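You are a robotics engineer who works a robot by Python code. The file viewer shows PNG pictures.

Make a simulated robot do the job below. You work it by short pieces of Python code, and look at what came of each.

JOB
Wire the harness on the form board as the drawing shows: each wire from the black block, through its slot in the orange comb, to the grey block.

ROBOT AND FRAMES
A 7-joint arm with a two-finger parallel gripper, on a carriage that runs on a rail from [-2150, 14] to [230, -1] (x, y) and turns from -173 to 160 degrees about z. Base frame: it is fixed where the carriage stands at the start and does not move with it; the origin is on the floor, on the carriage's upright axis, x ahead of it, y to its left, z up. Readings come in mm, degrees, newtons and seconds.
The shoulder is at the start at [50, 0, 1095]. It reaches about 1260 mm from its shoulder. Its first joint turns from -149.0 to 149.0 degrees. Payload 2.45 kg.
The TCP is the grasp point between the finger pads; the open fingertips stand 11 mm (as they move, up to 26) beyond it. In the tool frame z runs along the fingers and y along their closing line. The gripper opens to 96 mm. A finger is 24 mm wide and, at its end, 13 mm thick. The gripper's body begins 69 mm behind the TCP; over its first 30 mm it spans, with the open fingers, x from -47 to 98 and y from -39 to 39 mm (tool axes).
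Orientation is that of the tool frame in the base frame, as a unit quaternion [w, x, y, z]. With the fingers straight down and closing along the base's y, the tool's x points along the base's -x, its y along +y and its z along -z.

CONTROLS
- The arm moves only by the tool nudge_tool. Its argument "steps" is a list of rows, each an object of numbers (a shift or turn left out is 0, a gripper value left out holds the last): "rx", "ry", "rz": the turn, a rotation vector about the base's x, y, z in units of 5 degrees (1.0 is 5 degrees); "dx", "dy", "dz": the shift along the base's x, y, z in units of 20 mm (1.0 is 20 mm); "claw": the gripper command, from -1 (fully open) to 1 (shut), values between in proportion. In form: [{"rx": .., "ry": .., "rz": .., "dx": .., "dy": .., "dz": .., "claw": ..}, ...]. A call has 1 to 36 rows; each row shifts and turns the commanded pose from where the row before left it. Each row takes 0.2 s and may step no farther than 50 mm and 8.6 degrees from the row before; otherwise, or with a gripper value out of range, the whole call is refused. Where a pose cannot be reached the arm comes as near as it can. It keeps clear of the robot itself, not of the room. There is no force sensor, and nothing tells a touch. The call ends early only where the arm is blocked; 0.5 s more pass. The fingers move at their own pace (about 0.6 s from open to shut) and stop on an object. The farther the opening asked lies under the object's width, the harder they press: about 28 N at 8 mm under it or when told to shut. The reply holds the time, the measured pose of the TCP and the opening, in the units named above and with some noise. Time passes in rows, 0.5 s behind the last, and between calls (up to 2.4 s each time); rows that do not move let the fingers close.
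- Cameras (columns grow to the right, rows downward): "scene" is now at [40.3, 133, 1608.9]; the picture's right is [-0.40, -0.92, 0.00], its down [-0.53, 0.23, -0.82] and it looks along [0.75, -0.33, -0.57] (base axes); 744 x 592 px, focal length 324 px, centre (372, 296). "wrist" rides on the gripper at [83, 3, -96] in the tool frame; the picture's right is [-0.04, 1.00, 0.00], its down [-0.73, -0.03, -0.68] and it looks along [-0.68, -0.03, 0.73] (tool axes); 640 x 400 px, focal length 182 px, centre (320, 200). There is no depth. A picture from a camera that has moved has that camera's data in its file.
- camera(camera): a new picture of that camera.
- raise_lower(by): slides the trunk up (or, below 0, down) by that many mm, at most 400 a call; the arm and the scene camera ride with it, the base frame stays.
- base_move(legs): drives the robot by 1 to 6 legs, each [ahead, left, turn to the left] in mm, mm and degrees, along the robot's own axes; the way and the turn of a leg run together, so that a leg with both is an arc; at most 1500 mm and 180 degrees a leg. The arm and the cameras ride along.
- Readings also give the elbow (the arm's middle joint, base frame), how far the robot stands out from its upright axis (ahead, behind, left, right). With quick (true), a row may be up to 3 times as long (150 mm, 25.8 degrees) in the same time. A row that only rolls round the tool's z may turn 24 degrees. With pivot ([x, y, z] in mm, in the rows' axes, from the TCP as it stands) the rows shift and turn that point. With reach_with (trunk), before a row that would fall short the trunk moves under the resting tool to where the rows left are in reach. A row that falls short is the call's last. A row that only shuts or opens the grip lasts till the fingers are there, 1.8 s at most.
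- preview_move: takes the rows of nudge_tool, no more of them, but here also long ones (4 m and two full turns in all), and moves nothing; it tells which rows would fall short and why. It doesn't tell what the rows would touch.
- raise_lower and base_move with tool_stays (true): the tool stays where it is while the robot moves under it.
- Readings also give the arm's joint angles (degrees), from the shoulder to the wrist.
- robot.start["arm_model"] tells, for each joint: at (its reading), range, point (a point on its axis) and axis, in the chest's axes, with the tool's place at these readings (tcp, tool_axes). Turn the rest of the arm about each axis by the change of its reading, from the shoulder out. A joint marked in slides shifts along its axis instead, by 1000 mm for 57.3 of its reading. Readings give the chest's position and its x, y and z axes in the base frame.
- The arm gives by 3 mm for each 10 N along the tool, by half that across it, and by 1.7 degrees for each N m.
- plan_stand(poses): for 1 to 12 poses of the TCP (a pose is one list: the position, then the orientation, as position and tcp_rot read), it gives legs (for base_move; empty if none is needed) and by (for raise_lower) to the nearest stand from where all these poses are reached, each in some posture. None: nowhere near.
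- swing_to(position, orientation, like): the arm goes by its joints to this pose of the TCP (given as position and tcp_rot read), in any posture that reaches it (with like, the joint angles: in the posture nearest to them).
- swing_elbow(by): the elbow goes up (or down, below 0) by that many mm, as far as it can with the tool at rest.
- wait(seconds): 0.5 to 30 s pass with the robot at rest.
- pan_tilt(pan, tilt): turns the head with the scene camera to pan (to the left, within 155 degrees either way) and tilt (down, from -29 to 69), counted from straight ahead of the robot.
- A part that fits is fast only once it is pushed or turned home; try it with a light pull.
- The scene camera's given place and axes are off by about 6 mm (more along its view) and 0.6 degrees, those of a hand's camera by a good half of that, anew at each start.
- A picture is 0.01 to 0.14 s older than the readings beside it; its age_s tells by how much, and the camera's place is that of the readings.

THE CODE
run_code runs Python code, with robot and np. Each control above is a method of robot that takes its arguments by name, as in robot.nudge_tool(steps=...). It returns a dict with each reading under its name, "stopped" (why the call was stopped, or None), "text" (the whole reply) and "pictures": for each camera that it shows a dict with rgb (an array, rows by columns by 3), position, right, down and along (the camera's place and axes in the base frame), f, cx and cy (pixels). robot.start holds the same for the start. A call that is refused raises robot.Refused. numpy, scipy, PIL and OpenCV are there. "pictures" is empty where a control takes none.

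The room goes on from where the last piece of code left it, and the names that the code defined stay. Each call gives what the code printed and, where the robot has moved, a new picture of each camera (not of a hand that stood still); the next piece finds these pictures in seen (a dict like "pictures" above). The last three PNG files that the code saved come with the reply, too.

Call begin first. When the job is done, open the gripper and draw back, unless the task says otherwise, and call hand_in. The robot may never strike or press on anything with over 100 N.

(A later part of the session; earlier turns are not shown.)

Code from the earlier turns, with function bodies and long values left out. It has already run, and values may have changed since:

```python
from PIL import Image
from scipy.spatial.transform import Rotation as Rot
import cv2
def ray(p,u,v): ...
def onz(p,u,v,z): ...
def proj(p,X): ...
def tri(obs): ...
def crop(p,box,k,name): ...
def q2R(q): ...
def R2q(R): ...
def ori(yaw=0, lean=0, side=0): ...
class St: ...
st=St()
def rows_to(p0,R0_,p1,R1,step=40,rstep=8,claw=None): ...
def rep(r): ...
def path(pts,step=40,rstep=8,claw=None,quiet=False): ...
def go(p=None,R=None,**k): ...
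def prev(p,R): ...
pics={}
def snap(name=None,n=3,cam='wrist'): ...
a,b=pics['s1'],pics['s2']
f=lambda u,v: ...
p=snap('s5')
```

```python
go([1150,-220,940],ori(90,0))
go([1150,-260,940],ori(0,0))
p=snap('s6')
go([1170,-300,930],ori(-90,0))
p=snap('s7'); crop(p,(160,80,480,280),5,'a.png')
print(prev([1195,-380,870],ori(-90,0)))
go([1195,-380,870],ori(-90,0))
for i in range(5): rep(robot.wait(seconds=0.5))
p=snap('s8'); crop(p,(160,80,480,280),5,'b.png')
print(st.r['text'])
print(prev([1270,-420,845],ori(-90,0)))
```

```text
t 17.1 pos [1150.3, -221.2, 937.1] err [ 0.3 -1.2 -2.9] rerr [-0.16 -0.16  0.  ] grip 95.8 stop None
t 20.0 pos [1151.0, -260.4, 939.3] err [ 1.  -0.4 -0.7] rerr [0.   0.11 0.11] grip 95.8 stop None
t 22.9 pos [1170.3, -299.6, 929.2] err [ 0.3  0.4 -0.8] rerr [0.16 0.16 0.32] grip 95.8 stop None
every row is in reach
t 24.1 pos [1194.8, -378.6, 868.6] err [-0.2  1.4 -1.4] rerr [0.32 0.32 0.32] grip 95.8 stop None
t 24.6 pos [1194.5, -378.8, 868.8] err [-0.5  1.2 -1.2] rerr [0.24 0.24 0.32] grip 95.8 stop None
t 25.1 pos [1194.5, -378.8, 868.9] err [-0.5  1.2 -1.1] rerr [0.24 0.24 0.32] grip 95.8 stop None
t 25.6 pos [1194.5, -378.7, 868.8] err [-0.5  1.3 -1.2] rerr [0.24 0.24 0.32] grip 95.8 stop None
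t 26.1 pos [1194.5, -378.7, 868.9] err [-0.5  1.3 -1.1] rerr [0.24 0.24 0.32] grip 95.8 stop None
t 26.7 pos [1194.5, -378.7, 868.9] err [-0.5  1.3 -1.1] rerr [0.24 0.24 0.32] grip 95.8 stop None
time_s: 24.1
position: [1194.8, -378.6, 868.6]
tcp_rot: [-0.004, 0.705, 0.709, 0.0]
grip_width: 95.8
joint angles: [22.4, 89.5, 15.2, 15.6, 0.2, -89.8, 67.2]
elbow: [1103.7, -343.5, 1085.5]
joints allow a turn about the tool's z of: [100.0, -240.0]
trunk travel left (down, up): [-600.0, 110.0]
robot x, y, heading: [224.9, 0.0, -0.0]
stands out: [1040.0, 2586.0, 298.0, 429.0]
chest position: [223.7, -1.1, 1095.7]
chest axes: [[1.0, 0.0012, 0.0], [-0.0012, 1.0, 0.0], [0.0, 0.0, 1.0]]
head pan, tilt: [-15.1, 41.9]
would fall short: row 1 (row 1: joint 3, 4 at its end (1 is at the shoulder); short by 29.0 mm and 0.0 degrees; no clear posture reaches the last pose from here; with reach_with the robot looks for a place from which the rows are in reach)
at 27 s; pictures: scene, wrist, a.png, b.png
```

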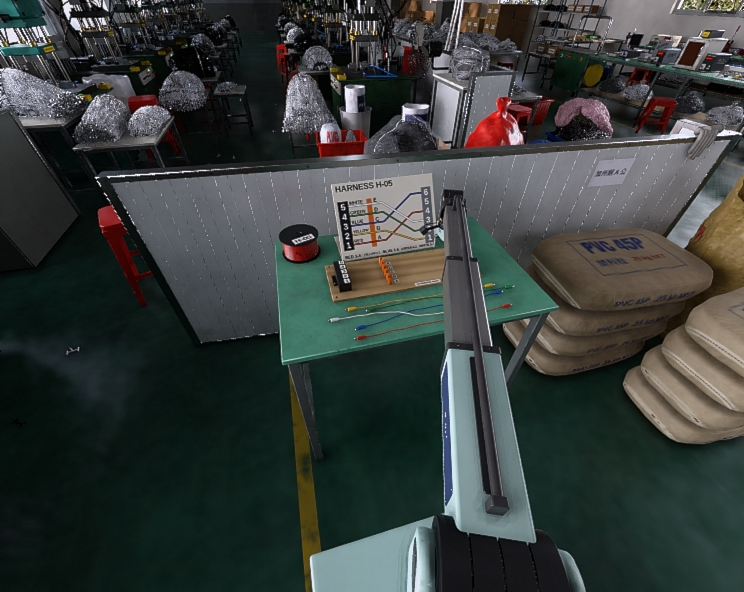

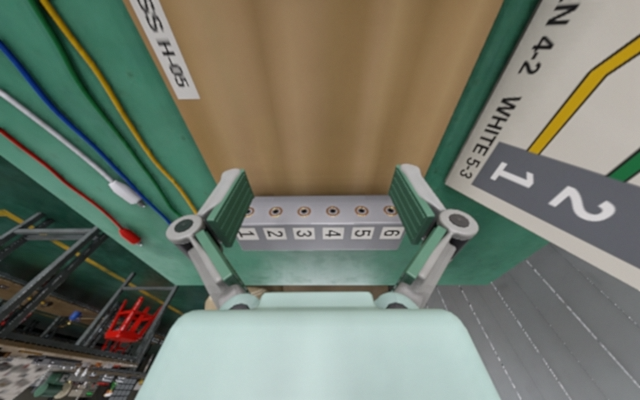

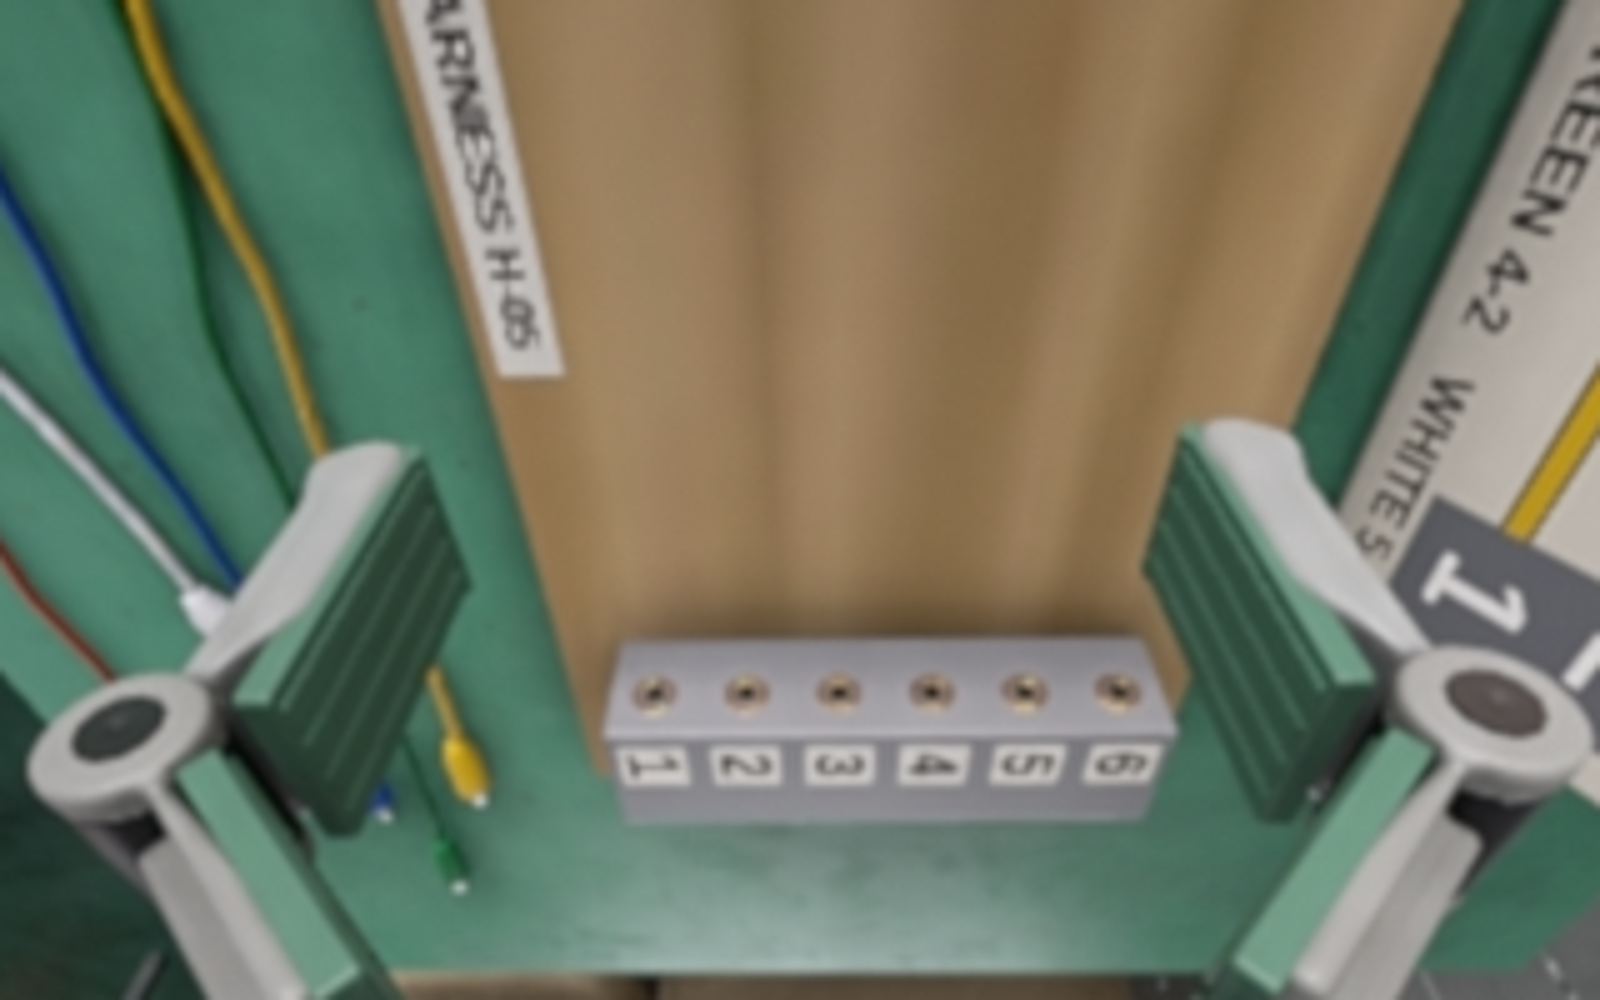

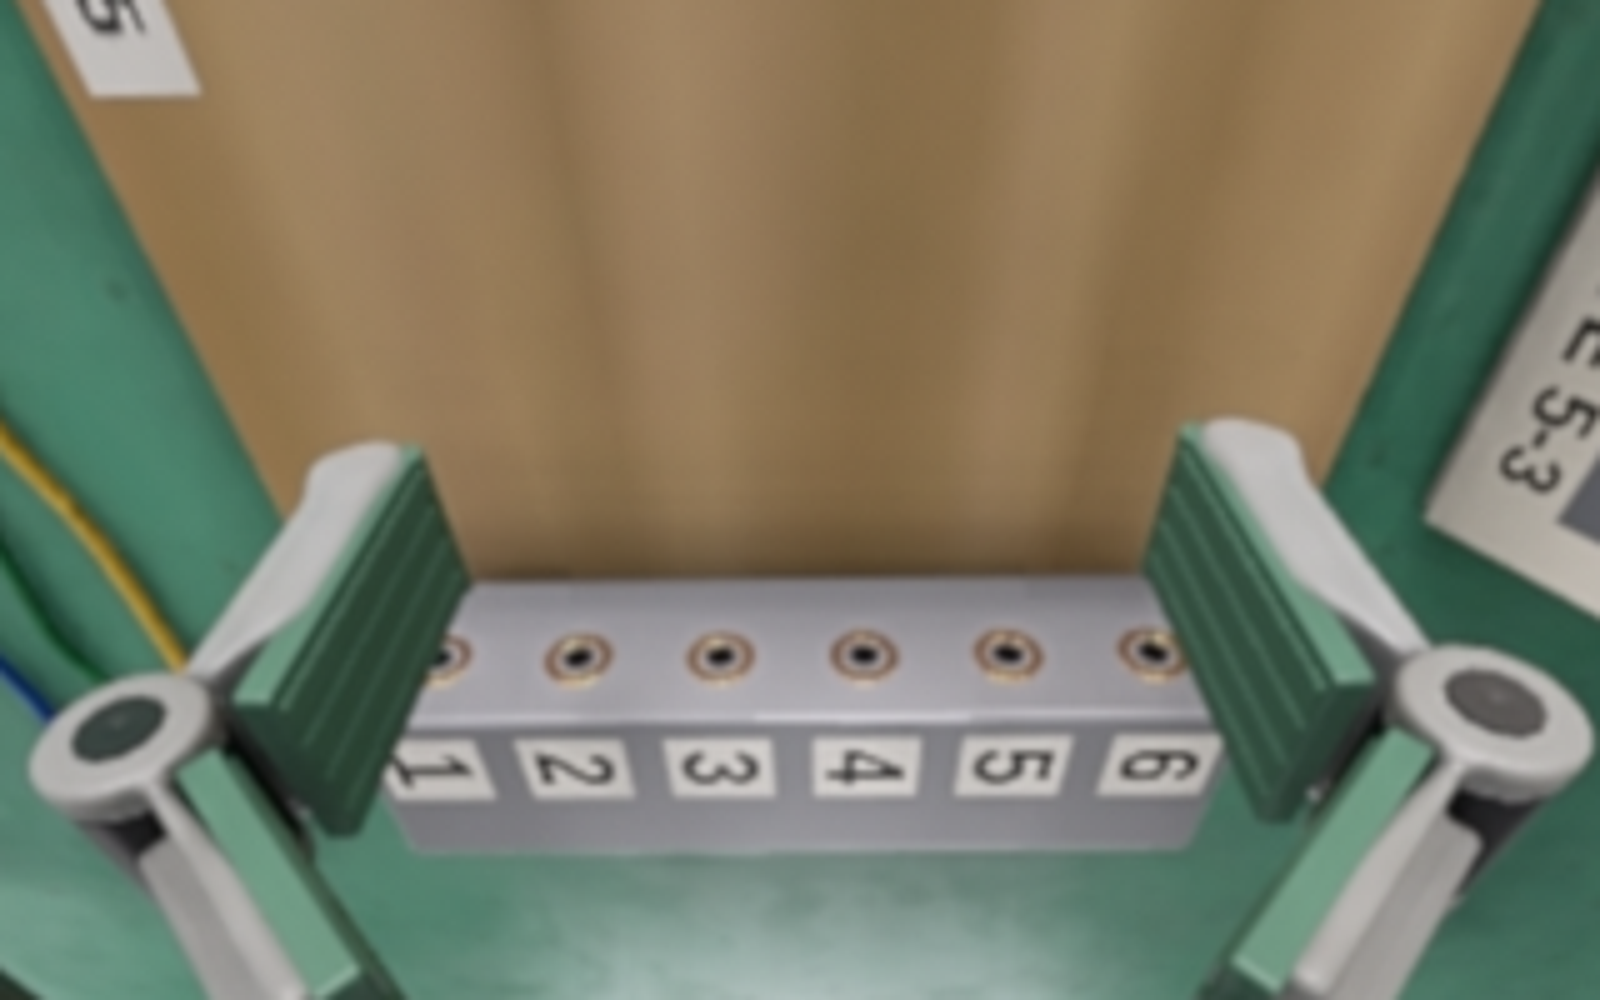

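```python
def snap(name=None,n=2,cam='wrist',wait=True):
    r=robot.wait(seconds=0.5) if wait else st.r
    st.r=r
    P=[robot.camera(camera=cam)['pictures'][cam] for _ in range(n)]
    p=dict(P[-1])
    p['rgb']=np.mean([q['rgb'].astype(float) for q in P],0).round().astype(np.uint8)
    for k in ('position','right','down','along'): p[k]=np.mean([q[k] for q in P],0)
    p['tcp']=np.array(r['position'],float); p['R']=q2R(r['tcp_rot']); p['grip']=r['grip_width']
    p['cmd']=st.p.copy();p['cmdR']=st.R
    if name: pics[name]=p
    return p
views=[('c0',[1195,-385,868],ori(-90,25)),('c1',[1150,-380,880],ori(-60,0)),('c2',[1150,-370,890],ori(-120,-15)),
('c3',[1180,-130,880],ori(-90,0)),('c4',[1180,-150,890],ori(-50,-20)),('c5',[1180,-170,885],ori(0,0)),('c6',[1160,-170,885],ori(0,20)),('c7',[1190,-170,885],ori(45,-20)),('c8',[1190,-180,880],ori(120,0)),
('c9',[1190,-50,875],ori(120,15)),('c10',[1190,-40,885],ori(60,-15)),('c11',[1200,-40,868],ori(90,25)),('c12',[1170,-45,875],ori(90,0,12))]
for n,P,R in views:
    t=prev(P,R)
    if 'every row' not in t: print(n,t); continue
    go(P,R); p=snap(n)
    M=p['R'].inv().as_matrix()
    print(n,M@(p['position']-p['tcp']),np.round(M@p['right'],4).tolist(),np.round(M@p['along'],4).tolist())
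ims=[pics[n]['rgb'] for n,_,_ in views if n in pics][:12]
while len(ims)<12: ims.append(ims[0]*0)
Image.fromarray(np.vstack([np.hstack(ims[i:i+3]) for i in range(0,12,3)])).save('a.png')
```

```text
t 27.9 pos [1195.2, -385.1, 868.3] err [ 0.2 -0.1  0.3] rerr [ 0.01 -0.14  0.11] grip 95.8 stop None
c0 [ 84.31   4.17 -98.42] [-0.0418, 0.9992, -0.0002] [-0.6782, -0.0282, 0.7344]
t 30.0 pos [1150.4, -381.5, 880.2] err [ 0.4 -1.5  0.2] rerr [-0.21 -0.14  0.1 ] grip 95.8 stop None
c1 [ 83.95   4.94 -96.67] [-0.0367, 0.9993, -0.0023] [-0.6772, -0.0232, 0.7355]
t 32.5 pos [1150.6, -369.5, 888.6] err [ 0.6  0.5 -1.4] rerr [ 0.13 -0.06  0.06] grip 95.8 stop None
c2 [ 84.13   2.88 -98.55] [-0.0407, 0.9991, -0.0028] [-0.6799, -0.0257, 0.7328]
t 35.0 pos [1180.2, -131.9, 880.7] err [ 0.2 -1.9  0.7] rerr [-0.16 -0.16 -0.  ] grip 95.8 stop None
c3 [ 85.03   2.91 -96.96] [-0.0381, 0.9993, 0.0026] [-0.6781, -0.0278, 0.7344]
t 37.1 pos [1181.5, -150.2, 889.2] err [ 1.5 -0.2 -0.8] rerr [-0.09  0.11  0.17] grip 95.8 stop None
c4 [ 84.19   3.98 -96.39] [-0.0405, 0.9992, 0.0021] [-0.678, -0.029, 0.7344]
t 39.6 pos [1180.8, -170.1, 886.6] err [ 0.8 -0.1  1.6] rerr [ 0.   -0.11  0.11] grip 95.8 stop None
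c5 [ 82.11   2.17 -96.13] [-0.039, 0.9992, -0.001] [-0.6791, -0.0257, 0.7336]
t 41.3 pos [1161.3, -170.6, 885.6] err [ 1.3 -0.6  0.6] rerr [0.07 0.08 0.25] grip 95.8 stop None
c6 [ 80.65   6.05 -96.13] [-0.0412, 0.9992, -0.0004] [-0.679, -0.0277, 0.7337]
t 43.9 pos [1191.7, -170.5, 884.6] err [ 1.7 -0.5 -0.4] rerr [ 0.07  0.22 -0.14] grip 95.8 stop None
c7 [ 83.33   3.5  -98.23] [-0.0408, 0.9992, 0.0013] [-0.6781, -0.0286, 0.7345]
t 46.9 pos [1190.8, -179.1, 879.4] err [ 0.8  0.9 -0.6] rerr [-0.06 -0.1   0.25] grip 95.8 stop None
c8 [ 83.75   3.73 -99.52] [-0.0372, 0.9993, -0.0] [-0.6794, -0.0253, 0.7333]
t 48.8 pos [1191.8, -48.2, 875.6] err [1.8 1.8 0.6] rerr [-0.22  0.11  0.12] grip 95.8 stop None
c9 [ 83.19   3.96 -98.22] [-0.0416, 0.9991, 0.0017] [-0.6791, -0.0296, 0.7335]
t 51.6 pos [1191.8, -40.8, 885.7] err [ 1.8 -0.8  0.7] rerr [-0.1  -0.18  0.19] grip 95.8 stop None
c10 [ 83.03   4.23 -97.97] [-0.0372, 0.9993, -0.0001] [-0.6776, -0.0251, 0.7349]
t 54.2 pos [1201.8, -39.5, 868.1] err [1.8 0.5 0.1] rerr [-0.01 -0.21  0.2 ] grip 95.8 stop None
c11 [ 81.96   2.7  -96.21] [-0.0406, 0.9992, -0.0007] [-0.6777, -0.027, 0.7347]
t 56.1 pos [1171.3, -45.0, 876.9] err [1.3 0.  1.9] rerr [-0.28 -0.26  0.3 ] grip 95.8 stop None
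c12 [ 82.2    2.83 -96.08] [-0.04, 0.9992, -0.0012] [-0.6782, -0.0263, 0.7345]
at 57 s; pictures: scene, wrist, a.png
```

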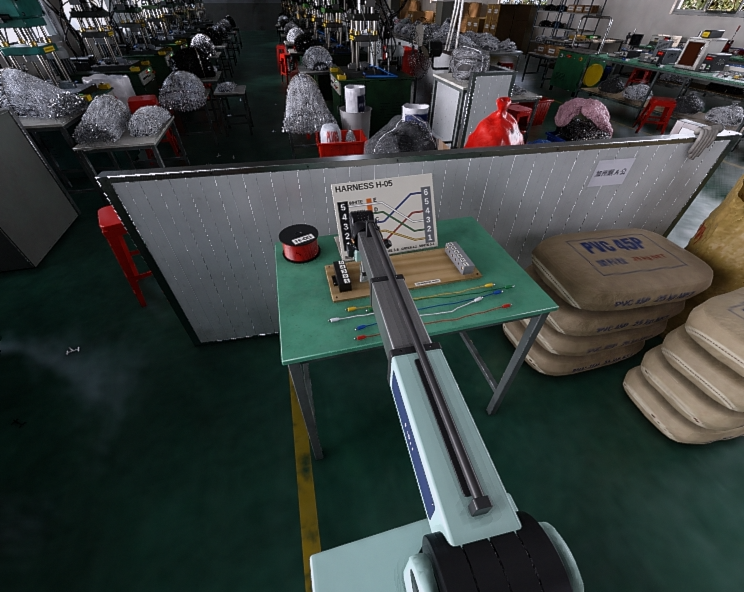

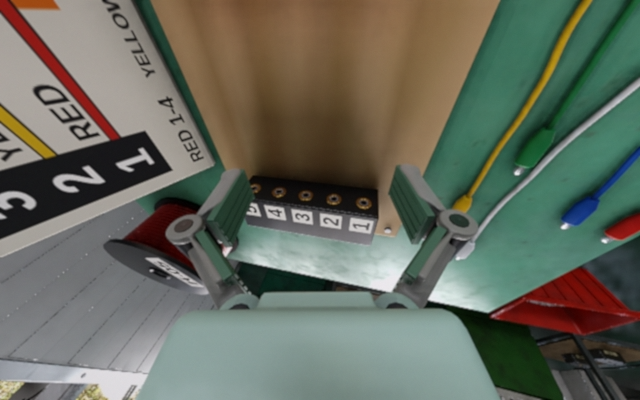

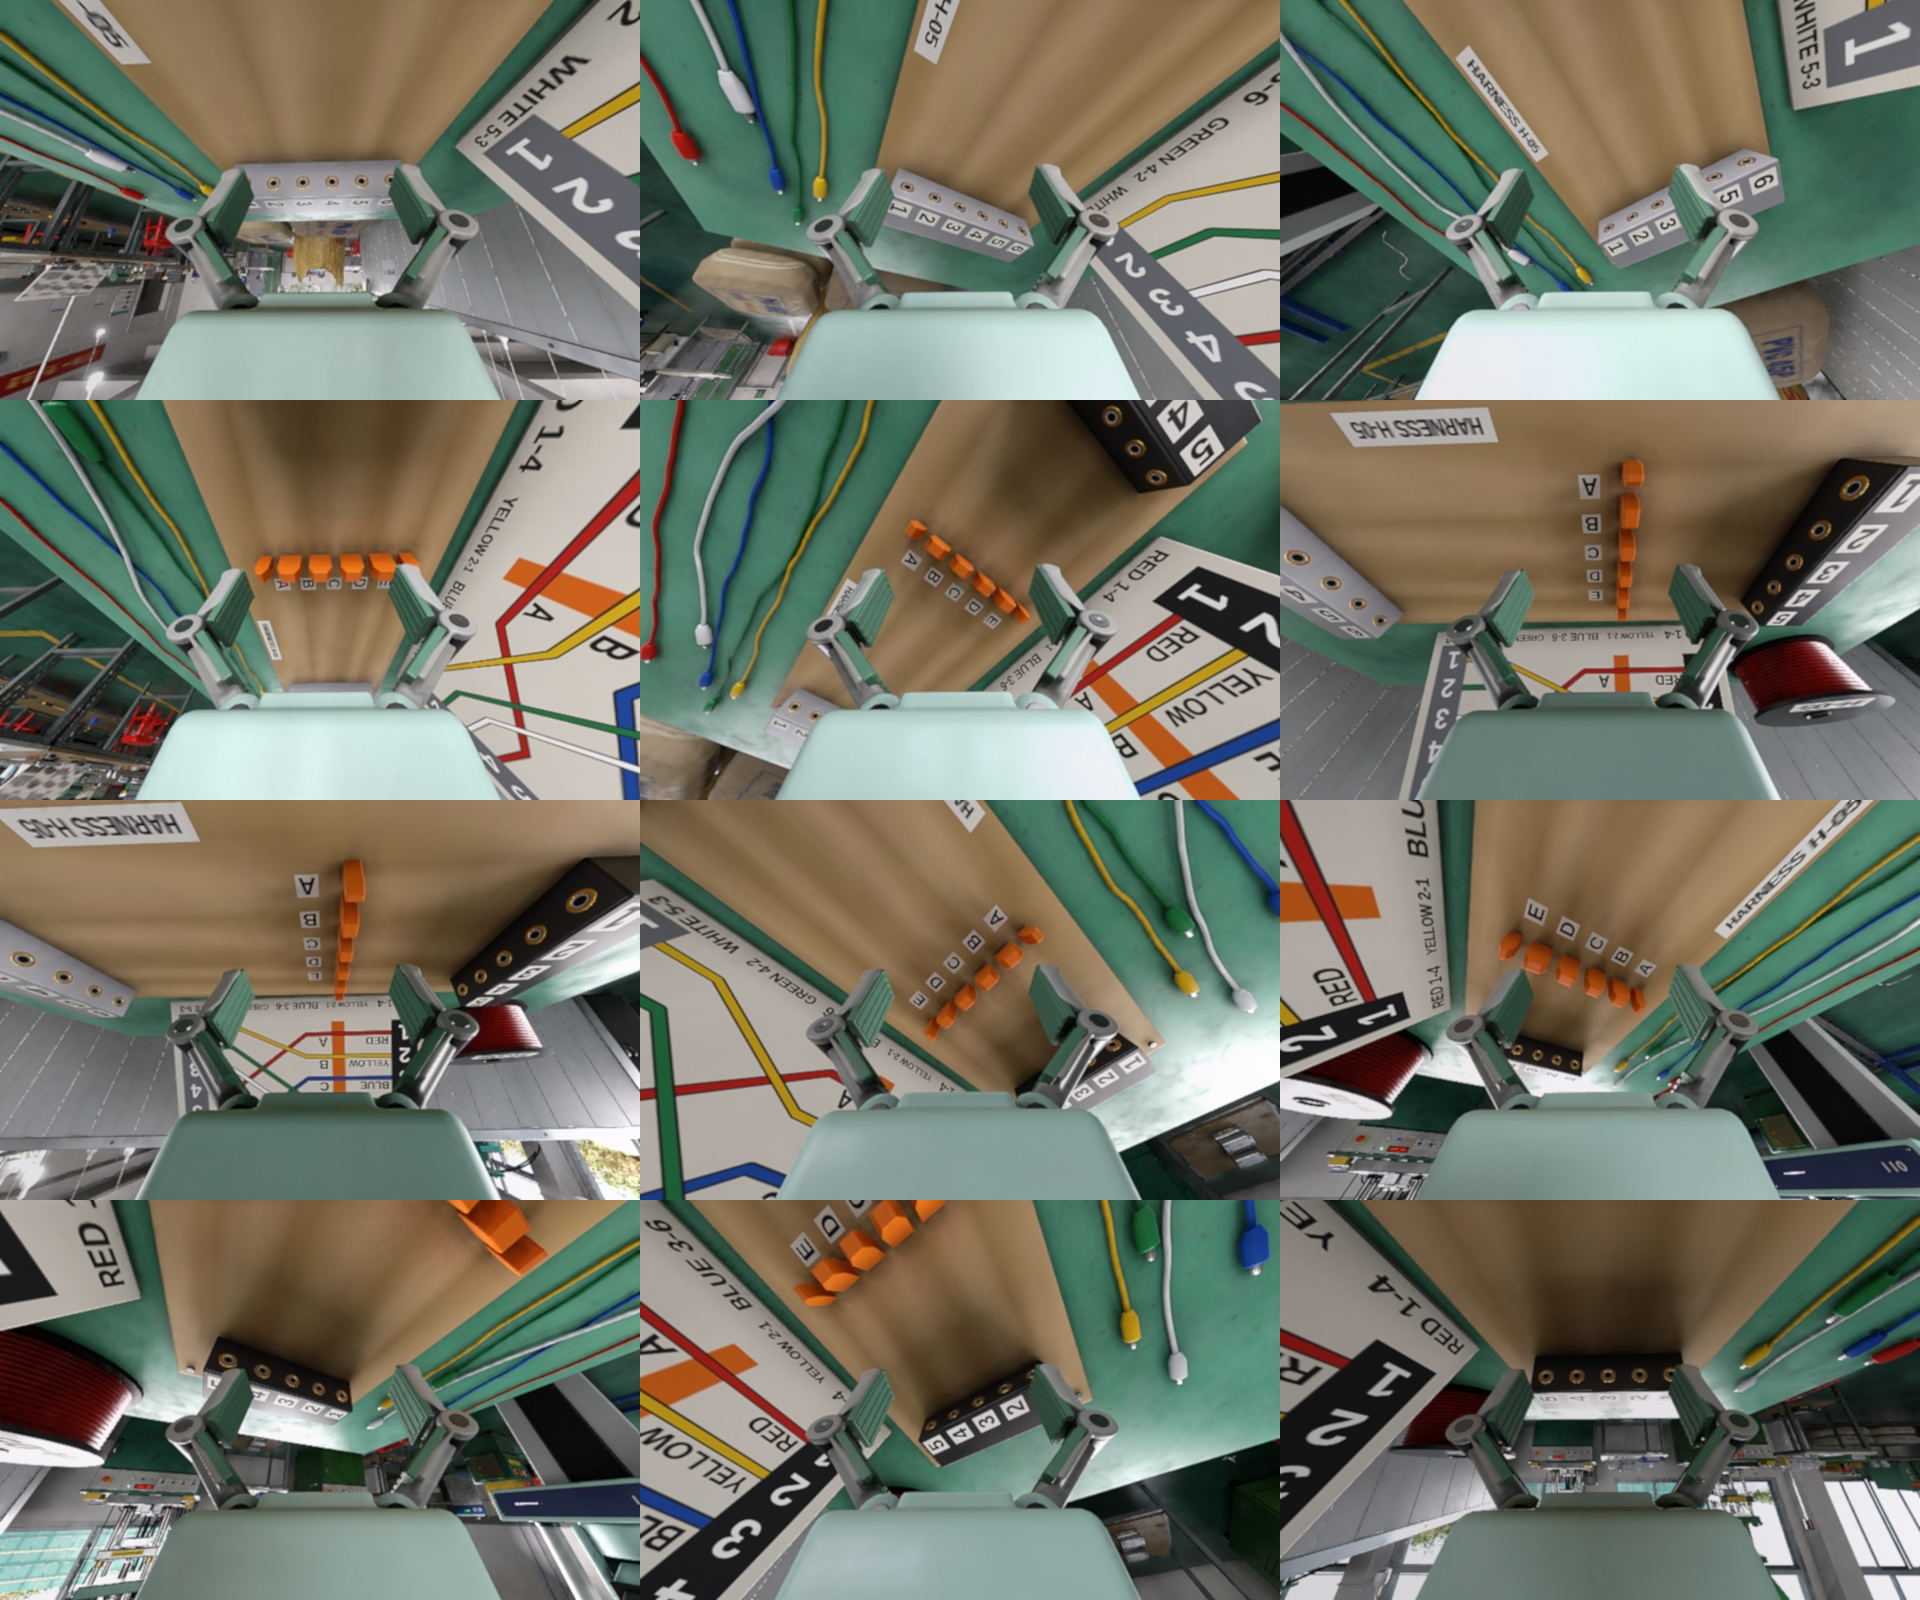

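```python
from scipy.optimize import least_squares
# initial features
F={}
def c5(u,v,x0=160,y0=80): return (x0+u/5,y0+v/5)
for i,u in enumerate([1097,945,795,647,497]):
    v=[612,614,617,620,623][i]
    u2=[992,906,820,735,650][i]
    F['bh%d'%(i+1)]=(tri([(pics['s4'],*c5(u,v)),(pics['s5'],*c5(u2,948,160,40)),(pics['s2'],[798,763,727,691,656][i]/2.5,554/2.5)])[0],'y')
for i in range(5):
    F['bl%d'%(i+1)]=(onz(pics['s4'],*c5([1105,951,796,644,493][i],[728,730,732,735,737][i]),851),'z')
    F['L'+'ABCDE'[i]]=(onz(pics['s3'],*c5([1092,947,804,661,521][i],[556,559,562,566,570][i],160,40),809),'z')
for i in range(6):
    X=onz(pics['s8'],*c5([437,578,721,864,1008,1153][i],[659,658,657,656,654,653][i]),F['bh3'][0][2]); F['gh%d'%(i+1)]=(X,'y')
    F['gl%d'%(i+1)]=(onz(pics['s8'],*c5([437,574,719,866,1013,1160][i],768),851),'z')
F['H1']=(onz(pics['s3'],*c5(1440,120,160,40),809),'z')
F['H2']=(onz(pics['s7'],*c5(520,320),809),'z')
for k,v in F.items(): print(k,v)
gm=np.zeros((400,640),np.uint8)
cv2.fillPoly(gm,[np.array(q) for q in ([(222,168),(245,165),(257,197),(236,247),(262,290),(378,290),(410,247),(386,196),(396,162),(420,162),(446,206),(482,212),(478,245),(440,305),(475,320),(505,400),(135,400),(170,315),(205,300),(165,240),(168,214),(195,208))],)[0:1][0]],1)
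def axes_of(n): return (np.array([1.,0,0]),np.array([0,1.,0])) if n=='z' else (np.array([1.,0,0]),np.array([0,0,1.]))
def patch(p,X,n,half,res=0.3,img=None):
    e1,e2=axes_of(n); g=np.arange(-round(half/res),round(half/res)+1)*res
    G=X+g[None,:,None]*e1+g[:,None,None]*e2
    uv=proj(p,G).astype(np.float32)-0.5
    im=p['rgb'] if img is None else img
    return cv2.remap(im,uv[...,0],uv[...,1],cv2.INTER_CUBIC if img is None else cv2.INTER_NEAREST,borderValue=1 if img is not None else 0)
def scale(p,X,n):
    e1,e2=axes_of(n); J=np.stack([proj(p,X+e1)-proj(p,X),proj(p,X+e2)-proj(p,X)])
    return np.linalg.svd(J)[1]
names=[k for k in pics]
rowsim=[]
for k in ['LA','LE','bh1','bl3','gh3','gl2','H1','H2']:
    rowsim.append(np.hstack([patch(pics[n],F[k][0],F[k][1],13) for n in names]))
Image.fromarray(np.vstack(rowsim)).save('a.png'); print(names)
```

```text
Traceback (most recent call last):
  File "code11", line 20
    cv2.fillPoly(gm,[np.array(q) for q in ([(222,168),(245,165),(257,197),(236,247),(262,290),(378,290),(410,247),(386,196),(396,162),(420,162),(446,206),(482,212),(478,245),(440,305),(475,320),(505,400),(135,400),(170,315),(205,300),(165,240),(168,214),(195,208))],)[0:1][0]],1)
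                                                                                                                                                                                                                                                                       ^
SyntaxError: closing parenthesis ')' does not match opening parenthesis '['
at 57 s; pictures: none, as the robot has not moved
```

```python
from scipy.optimize import least_squares
F={}
def c5(u,v,x0=160,y0=80): return (x0+u/5,y0+v/5)
for i,u in enumerate([1097,945,795,647,497]):
    v=[612,614,617,620,623][i]
    u2=[992,906,820,735,650][i]
    F['bh%d'%(i+1)]=(tri([(pics['s4'],*c5(u,v)),(pics['s5'],*c5(u2,948,160,40)),(pics['s2'],[798,763,727,691,656][i]/2.5,554/2.5)])[0],'y')
for i in range(5):
    F['bl%d'%(i+1)]=(onz(pics['s4'],*c5([1105,951,796,644,493][i],[728,730,732,735,737][i]),851),'z')
    F['L'+'ABCDE'[i]]=(onz(pics['s3'],*c5([1092,947,804,661,521][i],[556,559,562,566,570][i],160,40),809),'z')
for i in range(6):
    X=onz(pics['s8'],*c5([437,578,721,864,1008,1153][i],[659,658,657,656,654,653][i]),F['bh3'][0][2]); F['gh%d'%(i+1)]=(X,'y')
    F['gl%d'%(i+1)]=(onz(pics['s8'],*c5([437,574,719,866,1013,1160][i],768),851),'z')
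F['H1']=(onz(pics['s3'],*c5(1440,120,160,40),809),'z')
F['H2']=(onz(pics['s7'],*c5(520,320),809),'z')
for k,v in F.items(): print(k,v)
gm=np.zeros((400,640),np.uint8)
poly=[(222,168),(245,165),(257,197),(236,247),(262,290),(378,290),(410,247),(386,196),(396,162),(420,162),(446,206),(482,212),(478,245),(440,305),(475,320),(505,400),(135,400),(170,315),(205,300),(165,240),(168,214),(195,208)]
cv2.fillPoly(gm,[np.array(poly,np.int32)],1)
def axes_of(n): return (np.array([1.,0,0]),np.array([0,1.,0])) if n=='z' else (np.array([1.,0,0]),np.array([0,0,1.]))
def patch(p,X,n,half,res=0.3,img=None):
    e1,e2=axes_of(n); g=np.arange(-round(half/res),round(half/res)+1)*res
    G=X+g[None,:,None]*e1+g[:,None,None]*e2
    uv=proj(p,G).astype(np.float32)-0.5
    im=p['rgb'] if img is None else img
    return cv2.remap(im,uv[...,0].copy(),uv[...,1].copy(),cv2.INTER_CUBIC if img is None else cv2.INTER_NEAREST,borderValue=1 if img is not None else 0)
def scale(p,X,n):
    e1,e2=axes_of(n); J=np.stack([proj(p,X+e1)-proj(p,X),proj(p,X+e2)-proj(p,X)])
    return np.linalg.svd(J)[1]
names=[k for k in pics]
rowsim=[]
for k in ['LA','LE','bh1','bl3','gh3','gl2','H1','H2']:
    rowsim.append(np.hstack([patch(pics[n],F[k][0],F[k][1],13) for n in names]))
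Image.fromarray(np.vstack(rowsim)).save('a.png'); print(names)
```

```text
bh1 (array([1138.68,   -4.73,  838.59]), 'y')
bh2 (array([1167.28,   -4.12,  837.38]), 'y')
bh3 (array([1196.44,   -4.  ,  836.59]), 'y')
bh4 (array([1225.62,   -4.06,  835.95]), 'y')
bh5 (array([1254.92,   -4.14,  835.34]), 'y')
bl1 (array([1135.62,   14.82,  851.  ]), 'z')
LA (array([1132.95, -178.47,  809.  ]), 'z')
bl2 (array([1165.87,   14.21,  851.  ]), 'z')
LB (array([1163.17, -179.03,  809.  ]), 'z')
bl3 (array([1196.45,   13.6 ,  851.  ]), 'z')
LC (array([1193.07, -179.57,  809.  ]), 'z')
bl4 (array([1226.61,   13.31,  851.  ]), 'z')
LD (array([1223.12, -179.89,  809.  ]), 'z')
bl5 (array([1256.71,   12.71,  851.  ]), 'z')
LE (array([1252.69, -180.18,  809.  ]), 'z')
gh1 (array([1118.81, -431.19,  836.59]), 'y')
gl1 (array([1117.57, -449.18,  851.  ]), 'z')
gh2 (array([1148.27, -431.86,  836.59]), 'y')
gl2 (array([1146.38, -450.11,  851.  ]), 'z')
gh3 (array([1178.06, -432.54,  836.59]), 'y')
gl3 (array([1176.84, -451.09,  851.  ]), 'z')
gh4 (array([1207.74, -433.22,  836.59]), 'y')
gl4 (array([1207.68, -452.08,  851.  ]), 'z')
gh5 (array([1237.5 , -433.61,  836.59]), 'y')
gl5 (array([1238.47, -453.07,  851.  ]), 'z')
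gh6 (array([1267.36, -434.3 ,  836.59]), 'y')
gl6 (array([1269.21, -454.06,  851.  ]), 'z')
H1 (array([1092.39, -250.21,  809.  ]), 'z')
H2 (array([1097.82, -317.31,  809.  ]), 'z')
['s0', 's1', 's2', 's3', 's4', 's5', 's6', 's7', 's8', 'c0', 'c1', 'c2', 'c3', 'c4', 'c5', 'c6', 'c7', 'c8', 'c9', 'c10', 'c11', 'c12']
at 57 s; pictures: a.png
```

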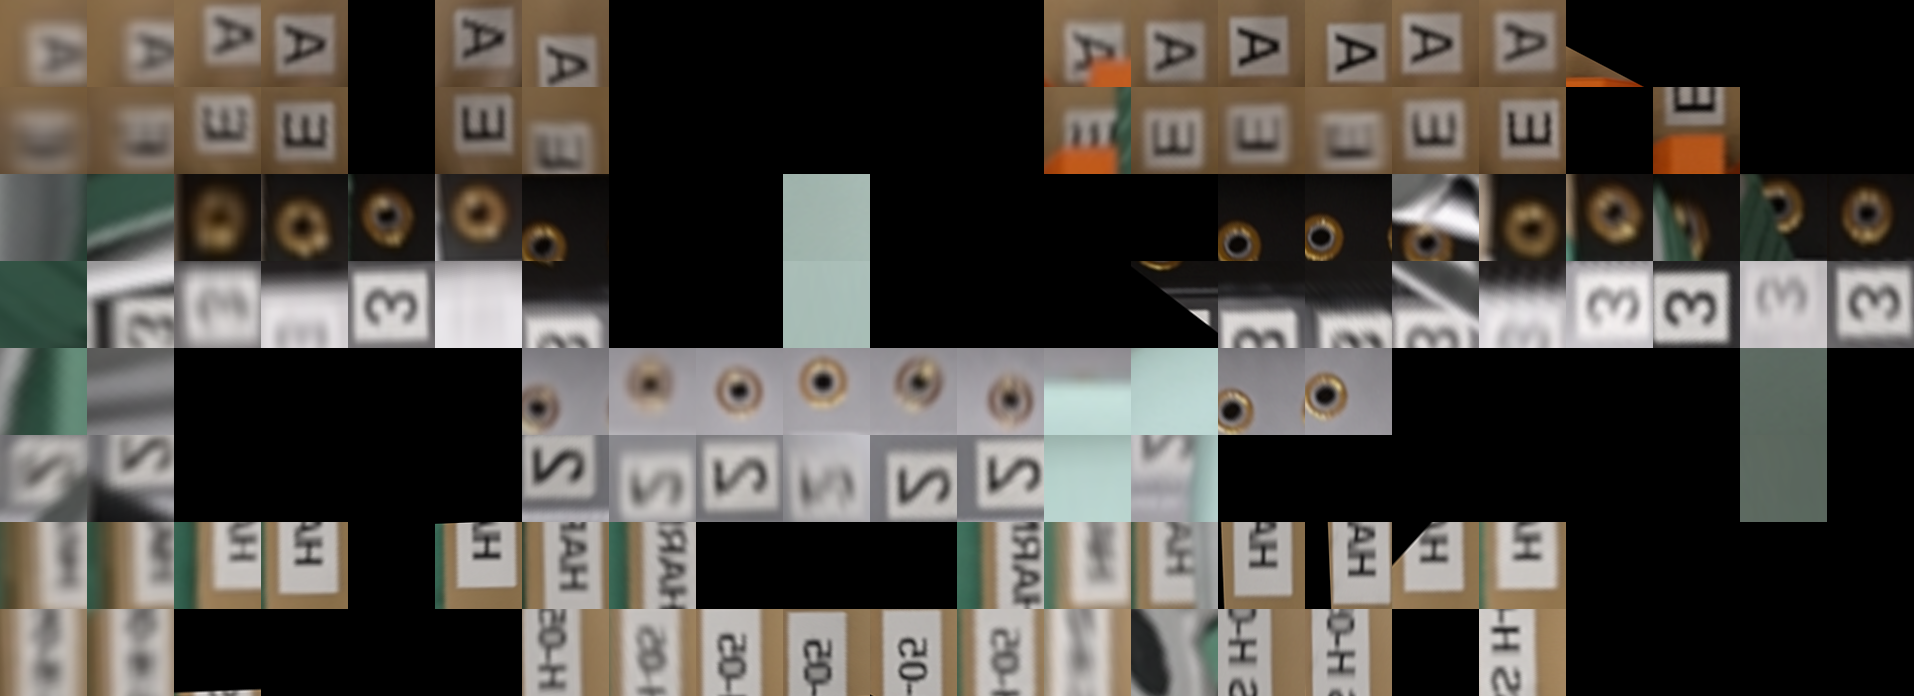

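```python
res=0.3
g=np.arange(-30,31)*res; rr=np.hypot(g[None],g[:,None])
ringT=cv2.GaussianBlur(((rr<7)&(rr>4.3)).astype(np.float32),(0,0),2.5)
def chroma(a):
    a=a.astype(np.float32); return (a[...,0]-a[...,2])/(a.sum(-1)+60)
def gray(a): return a.astype(np.float32).mean(-1)
def peak(m):
    j,i=np.unravel_index(m.argmax(),m.shape)
    if j in(0,m.shape[0]-1) or i in (0,m.shape[1]-1): return None,0
    dx=(m[j,i-1]-m[j,i+1])/(2*(m[j,i-1]-2*m[j,i]+m[j,i+1])); dy=(m[j-1,i]-m[j+1,i])/(2*(m[j-1,i]-2*m[j,i]+m[j+1,i]))
    return np.array([i+dx-(m.shape[1]-1)/2,j+dy-(m.shape[0]-1)/2]),m[j,i]
refv={}
for k in F:
    refv[k]={'L':'s3','H':'s3' if k=='H1' else 'c1'}.get(k[0]) or {'bl':'s4','gl':'s8'}.get(k[:2])
refv['gl1']='c1'
refX={k:F[k][0].copy() for k in F}
def match(p,k,X,search,T=None,mask=gm):
    n=F[k][1]
    if (X-p['position'])@p['along']<30: return None
    if n=='y' and ((k[0]=='b') != (p['position'][1]<X[1])): return None
    if scale(p,X,n)[1]<0.33: return None
    if k[1]=='h': T=ringT; A=chroma(patch(p,X,n,9+search))
    else: A=gray(patch(p,X,n,9+search))
    if A.std()<1e-4: return None
    d,sc=peak(cv2.matchTemplate(A,T,cv2.TM_CCOEFF_NORMED))
    if d is None or sc<0.7: return None
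    e1,e2=axes_of(n); Y=X+d[0]*res*e1+d[1]*res*e2
    if patch(p,Y,n,8,img=mask).any(): return None
    return proj(p,Y),sc
def templ(k,cams):
    if k[1]=='h': return None
    p=cams[refv[k]]; u=proj(pics[refv[k]],refX[k]); X=onz(p,*u,F[k][0][2])
    return cv2.GaussianBlur(gray(patch(p,X,'z',9)),(0,0),1.0)
def Rcam(p):
    return Rot.from_matrix(np.stack([p['right'],p['down'],p['along']],1))
def mk(p,pos,R,f=None):
    q=dict(p);M=R.as_matrix();q['position']=pos;q['right'],q['down'],q['along']=M.T
    if f: q['f']=f
    return q
def corr(p,m,dv=np.zeros(6)):
    R=Rcam(p); return mk(p,p['position']+R.apply(m[:3])+dv[:3],Rot.from_rotvec(dv[3:],degrees=True)*R*Rot.from_rotvec(m[3:6],degrees=True),p['f']+(m[6] if len(m)>6 else 0))
keys=list(F)
cams={n:pics[n] for n in names}
x0=np.r_[np.zeros(7),np.zeros(6*len(names)),np.concatenate([F[k][0] for k in keys])]
for it,search in enumerate([12,6,3]):
    obs=[]
    for ki,k in enumerate(keys):
        T=templ(k,cams)
        for ni,n in enumerate(names):
            o=match(cams[n],k,F[k][0],search,T)
            if o: obs.append((ni,ki,*o[0],o[1]))
    O=np.array(obs); NI=O[:,0].astype(int);KI=O[:,1].astype(int)
    def resid(x):
        m=x[:7];dv=x[7:7+6*len(names)].reshape(-1,6);X=x[7+6*len(names):].reshape(-1,3)
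        out=np.zeros((len(O),2))
        for ni,n in enumerate(names):
            s_=NI==ni; out[s_]=proj(corr(pics[n],m,dv[ni]),X[KI[s_]])-O[s_,2:4]
        return np.r_[out.ravel()/0.25,(dv/[.8,.8,.8,.12,.12,.12]).ravel(),m/[4,4,4,.5,.5,.5,1]]
    sol=least_squares(resid,x0,loss='soft_l1',max_nfev=25); x0=sol.x
    m=x0[:7];dv=x0[7:7+6*len(names)].reshape(-1,6);X=x0[7+6*len(names):].reshape(-1,3)
    for ki,k in enumerate(keys): F[k]=(X[ki].copy(),F[k][1])
    cams={n:corr(pics[n],m,dv[ni]) for ni,n in enumerate(names)}
    e=resid(x0)[:2*len(O)]*0.25
    print(it,len(O),'rms',e.std(),'med',np.median(abs(e)),'m',m)
for ni,n in enumerate(names): print(n,(NI==ni).sum(),dv[ni])
for k in keys: print(k,F[k][0])
```

```text
0 162 rms 2.416374635549407 med 0.09565701597371401 m [-1.24 -0.52  4.3  -0.42  0.16 -0.16  3.23]
1 181 rms 0.045915399244028314 med 0.02736794976644319 m [ 0.15  0.84 10.55 -0.24 -0.02 -0.4  -0.17]
2 187 rms 0.04816188291411988 med 0.027468674469801613 m [ 0.15  0.86 10.41 -0.24 -0.03 -0.39 -0.12]
s0 4 [-0.13 -0.16 -0.08  0.    0.01 -0.04]
s1 7 [ 0.09 -0.07 -0.21  0.03  0.02  0.02]
s2 6 [-0.29 -0.08 -0.28 -0.02  0.06 -0.13]
s3 6 [ 0.65 -0.47  0.01 -0.03 -0.03 -0.03]
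s4 5 [-0.12  0.05  0.24  0.01  0.01 -0.  ]
s5 6 [-0.65  1.21  0.08  0.05  0.01  0.05]
s6 23 [ 0.01  0.18  0.4  -0.01  0.03  0.06]
s7 8 [ 0.81 -0.13  0.79 -0.05 -0.03  0.11]
s8 9 [-0.68  0.57 -0.31  0.08  0.04  0.02]
c0 9 [ 0.21 -0.78 -0.27 -0.03 -0.03 -0.02]
c1 10 [-0.65 -0.56  0.19 -0.03 -0.   -0.05]
c2 9 [ 0.32  0.65 -0.62  0.05 -0.01  0.03]
c3 5 [ 0.42 -0.42  0.29 -0.05 -0.02  0.02]
c4 9 [ 0.28  0.19  1.3   0.01 -0.04 -0.03]
c5 20 [-0.07  0.93 -0.02 -0.03  0.    0.01]
c6 16 [-2.55 -0.84  0.06 -0.08 -0.01  0.  ]
c7 6 [ 0.22  0.01 -0.38 -0.02 -0.02  0.02]
c8 6 [ 0.77  0.27 -1.21  0.01 -0.06 -0.04]
c9 5 [-0.13  0.09 -0.28 -0.01 -0.02  0.03]
c10 6 [ 0.5   0.01 -0.77 -0.    0.01 -0.07]
c11 7 [-0.46 -0.38  0.91  0.02  0.01  0.03]
c12 5 [-0.08  0.14  0.48  0.03  0.02 -0.01]
bh1 [1139.46   -2.12  836.91]
bh2 [1167.6    -2.07  836.79]
bh3 [1195.59   -2.37  836.75]
bh4 [1223.71   -2.42  836.67]
bh5 [1251.69   -2.63  836.7 ]
bl1 [1139.74   11.8   853.42]
LA [1138.07 -177.14  813.48]
bl2 [1167.6    11.65  853.27]
LB [1166.29 -177.44  813.46]
bl3 [1195.92   11.48  853.21]
LC [1194.27 -177.78  813.47]
bl4 [1223.98   11.55  853.16]
LD [1222.46 -177.9   813.49]
bl5 [1251.94   10.99  853.35]
LE [1250.18 -177.92  813.45]
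gh1 [1122.44 -431.81  837.49]
gl1 [1119.94 -447.    853.98]
gh2 [1150.47 -432.07  837.48]
gl2 [1149.97 -445.2   853.79]
gh3 [1178.42 -432.3   837.43]
gl3 [1178.03 -445.79  853.71]
gh4 [1206.44 -432.5   837.45]
gl4 [1206.28 -446.32  853.82]
gh5 [1234.42 -432.73  837.5 ]
gl5 [1234.42 -446.86  853.89]
gh6 [1262.36 -432.82  837.57]
gl6 [1262.6  -447.45  853.79]
H1 [1100.72 -244.33  813.49]
H2 [1101.57 -324.92  813.63]
at 57 s; pictures: none, as the robot has not moved
```

```python
M0=m.copy()
A=[];B=[];AR=[];BR=[]
for n in names:
    c=cams[n]
    A.append(c['cmdR'].inv().apply(c['position']-c['cmd'])); AR.append(c['cmdR'].inv()*Rcam(c))
    if 'tcp' in c: B.append(c['R'].inv().apply(c['position']-c['tcp'])); BR.append(c['R'].inv()*Rcam(c))
A=np.array(A);B=np.array(B)
print(A.mean(0),A.std(0),B.mean(0),B.std(0))
mR=Rot.concatenate(AR).mean(); mP=A.mean(0)
print(mR.as_matrix().round(4).tolist())
for n in names:
    c=cams[n]; Rt=Rcam(c)*mR.inv(); pt=c['position']-Rt.apply(mP)
    print(n,'true-cmd',pt-c['cmd'],(Rt*c['cmdR'].inv()).as_rotvec(degrees=True),'read-cmd',c['tcp']-c['cmd'] if 'tcp' in c else '')
```

```text
[ 74.83   2.96 -90.27] [0.87 1.09 0.75] [ 75.62   3.49 -90.3 ] [0.94 0.7  0.59]
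[[-0.0334, -0.7316, -0.6809], [0.9994, -0.021, -0.0264], [0.0051, -0.6814, 0.7319]]
s0 true-cmd [ 1.06  1.25 -0.95] [ 0.17  0.02 -0.05] read-cmd 
s1 true-cmd [-0.3 -0.3 -0.8] [-0.14 -0.36 -0.05] read-cmd 
s2 true-cmd [ 0.46 -0.35  0.53] [-0.17  0.24 -0.12] read-cmd 
s3 true-cmd [-0.49 -0.12  0.38] [ 0.01  0.21 -0.08] read-cmd 
s4 true-cmd [-1.86  0.33 -1.46] [-0.25  0.05 -0.11] read-cmd 
s5 true-cmd [ 0.72  1.65 -0.37] [ 0.1  -0.2  -0.07] read-cmd 
s6 true-cmd [ 1.31 -0.07 -0.25] [-0.05  0.08  0.1 ] read-cmd 
s7 true-cmd [ 0.97  1.18 -0.35] [0.15 0.2  0.36] read-cmd 
s8 true-cmd [ 0.82  1.69 -0.33] [0.21 0.19 0.15] read-cmd 
c0 true-cmd [1.09 1.25 0.08] [-0.06 -0.27 -0.09] read-cmd [0.1 0.  0. ]
c1 true-cmd [ 0.84  0.16 -0.42] [-0.13 -0.24 -0.07] read-cmd [ 0.4 -1.6  0.1]
c2 true-cmd [ 1.26  1.88 -0.51] [ 0.03 -0.19 -0.1 ] read-cmd [ 0.6  0.3 -1.6]
c3 true-cmd [0.45 0.27 0.53] [ 0.01 -0.28  0.1 ] read-cmd [ 0.4 -1.7  0.5]
c4 true-cmd [0.92 1.71 0.23] [-0.12  0.13 -0.06] read-cmd [ 1.4 -0.2 -0.8]
c5 true-cmd [1.01 0.1  0.62] [-0.08 -0.33  0.07] read-cmd [0.5 0.1 1.7]
c6 true-cmd [0.93 0.92 0.38] [ 0.08 -0.03  0.09] read-cmd [ 1.2 -0.9  0.6]
c7 true-cmd [ 1.22 -0.36  0.57] [-0.02  0.1  -0.24] read-cmd [ 1.3 -0.1 -0.2]
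c8 true-cmd [1.4  0.08 0.82] [-0.   -0.2   0.01] read-cmd [ 0.6  1.  -0.3]
c9 true-cmd [1.79 0.8  1.17] [-0.12  0.11 -0.08] read-cmd [1.9 1.6 0.6]
c10 true-cmd [ 1.29 -0.62  0.55] [-0.04 -0.24  0.18] read-cmd [ 2.  -0.9  0.6]
c11 true-cmd [1.82 1.13 0.27] [ 0.09 -0.31 -0.09] read-cmd [1.8 0.5 0.1]
c12 true-cmd [1.37 0.14 1.19] [-0.11 -0.09  0.19] read-cmd [ 0.9 -0.4  1.8]
at 57 s; pictures: none, as the robot has not moved
```

```python
def cl(w): return float(np.clip(1-2*w/96,-1,1))
def grip(w,n=1):
    st.claw=cl(w); r=robot.nudge_tool(steps=[{'claw':st.claw}]*n); st.r=r; rep(r); return r
def csnap(name=None,**k):
    p=snap(name,**k); c=corr(p,M0)
    # blend of the three pose sources
    pos=(c['position']+(p['cmd']+p['cmdR'].apply(mP))*0.0)
    if name: cams[name]=c
    return c
go([1120,-40,900],ori(90,0))
go([1020,-20,880],ori(90,0))
out=[]
for w in (40,24,12,0):
    grip(w); c=csnap('g%d'%w); out.append(np.array(crop(c,(240,120,400,280),5,'a.png')))
Image.fromarray(np.vstack([np.hstack(out[:2]),np.hstack(out[2:])])).save('a.png')
grip(96)
c=csnap('p0'); crop(c,(160,40,480,240),5,'b.png')
go([1040,10,865],ori(0,-20))
c=csnap('p1'); crop(c,(160,0,480,200),5,'c.png')
```

```text
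t 57.6 pos [1119.7, -41.2, 899.8] err [-0.3 -1.2 -0.2] rerr [-0.08 -0.24  0.32] grip 95.8 stop None
t 58.7 pos [1019.3, -21.4, 878.4] err [-0.7 -1.4 -1.6] rerr [-0.08 -0.08  0.32] grip 95.8 stop None
t 59.7 pos [1019.1, -21.6, 878.4] err [-0.9 -1.6 -1.6] rerr [-0.08 -0.08  0.32] grip 39.9 stop None
t 60.8 pos [1019.1, -21.6, 878.4] err [-0.9 -1.6 -1.6] rerr [-0.08 -0.08  0.32] grip 24.3 stop None
t 61.9 pos [1019.1, -21.6, 878.4] err [-0.9 -1.6 -1.6] rerr [-0.08 -0.08  0.32] grip 12.1 stop None
t 63.2 pos [1019.1, -21.6, 878.4] err [-0.9 -1.6 -1.6] rerr [-0.08 -0.08  0.32] grip 0.1 stop None
t 65.0 pos [1019.1, -21.6, 878.4] err [-0.9 -1.6 -1.6] rerr [-0.08 -0.08  0.32] grip 95.8 stop None
t 68.4 pos [1041.3, 9.0, 865.8] err [ 1.3 -1.   0.8] rerr [-0.25  0.04 -0.07] grip 95.8 stop None
at 69 s; pictures: scene, wrist, a.png, b.png, c.png
```

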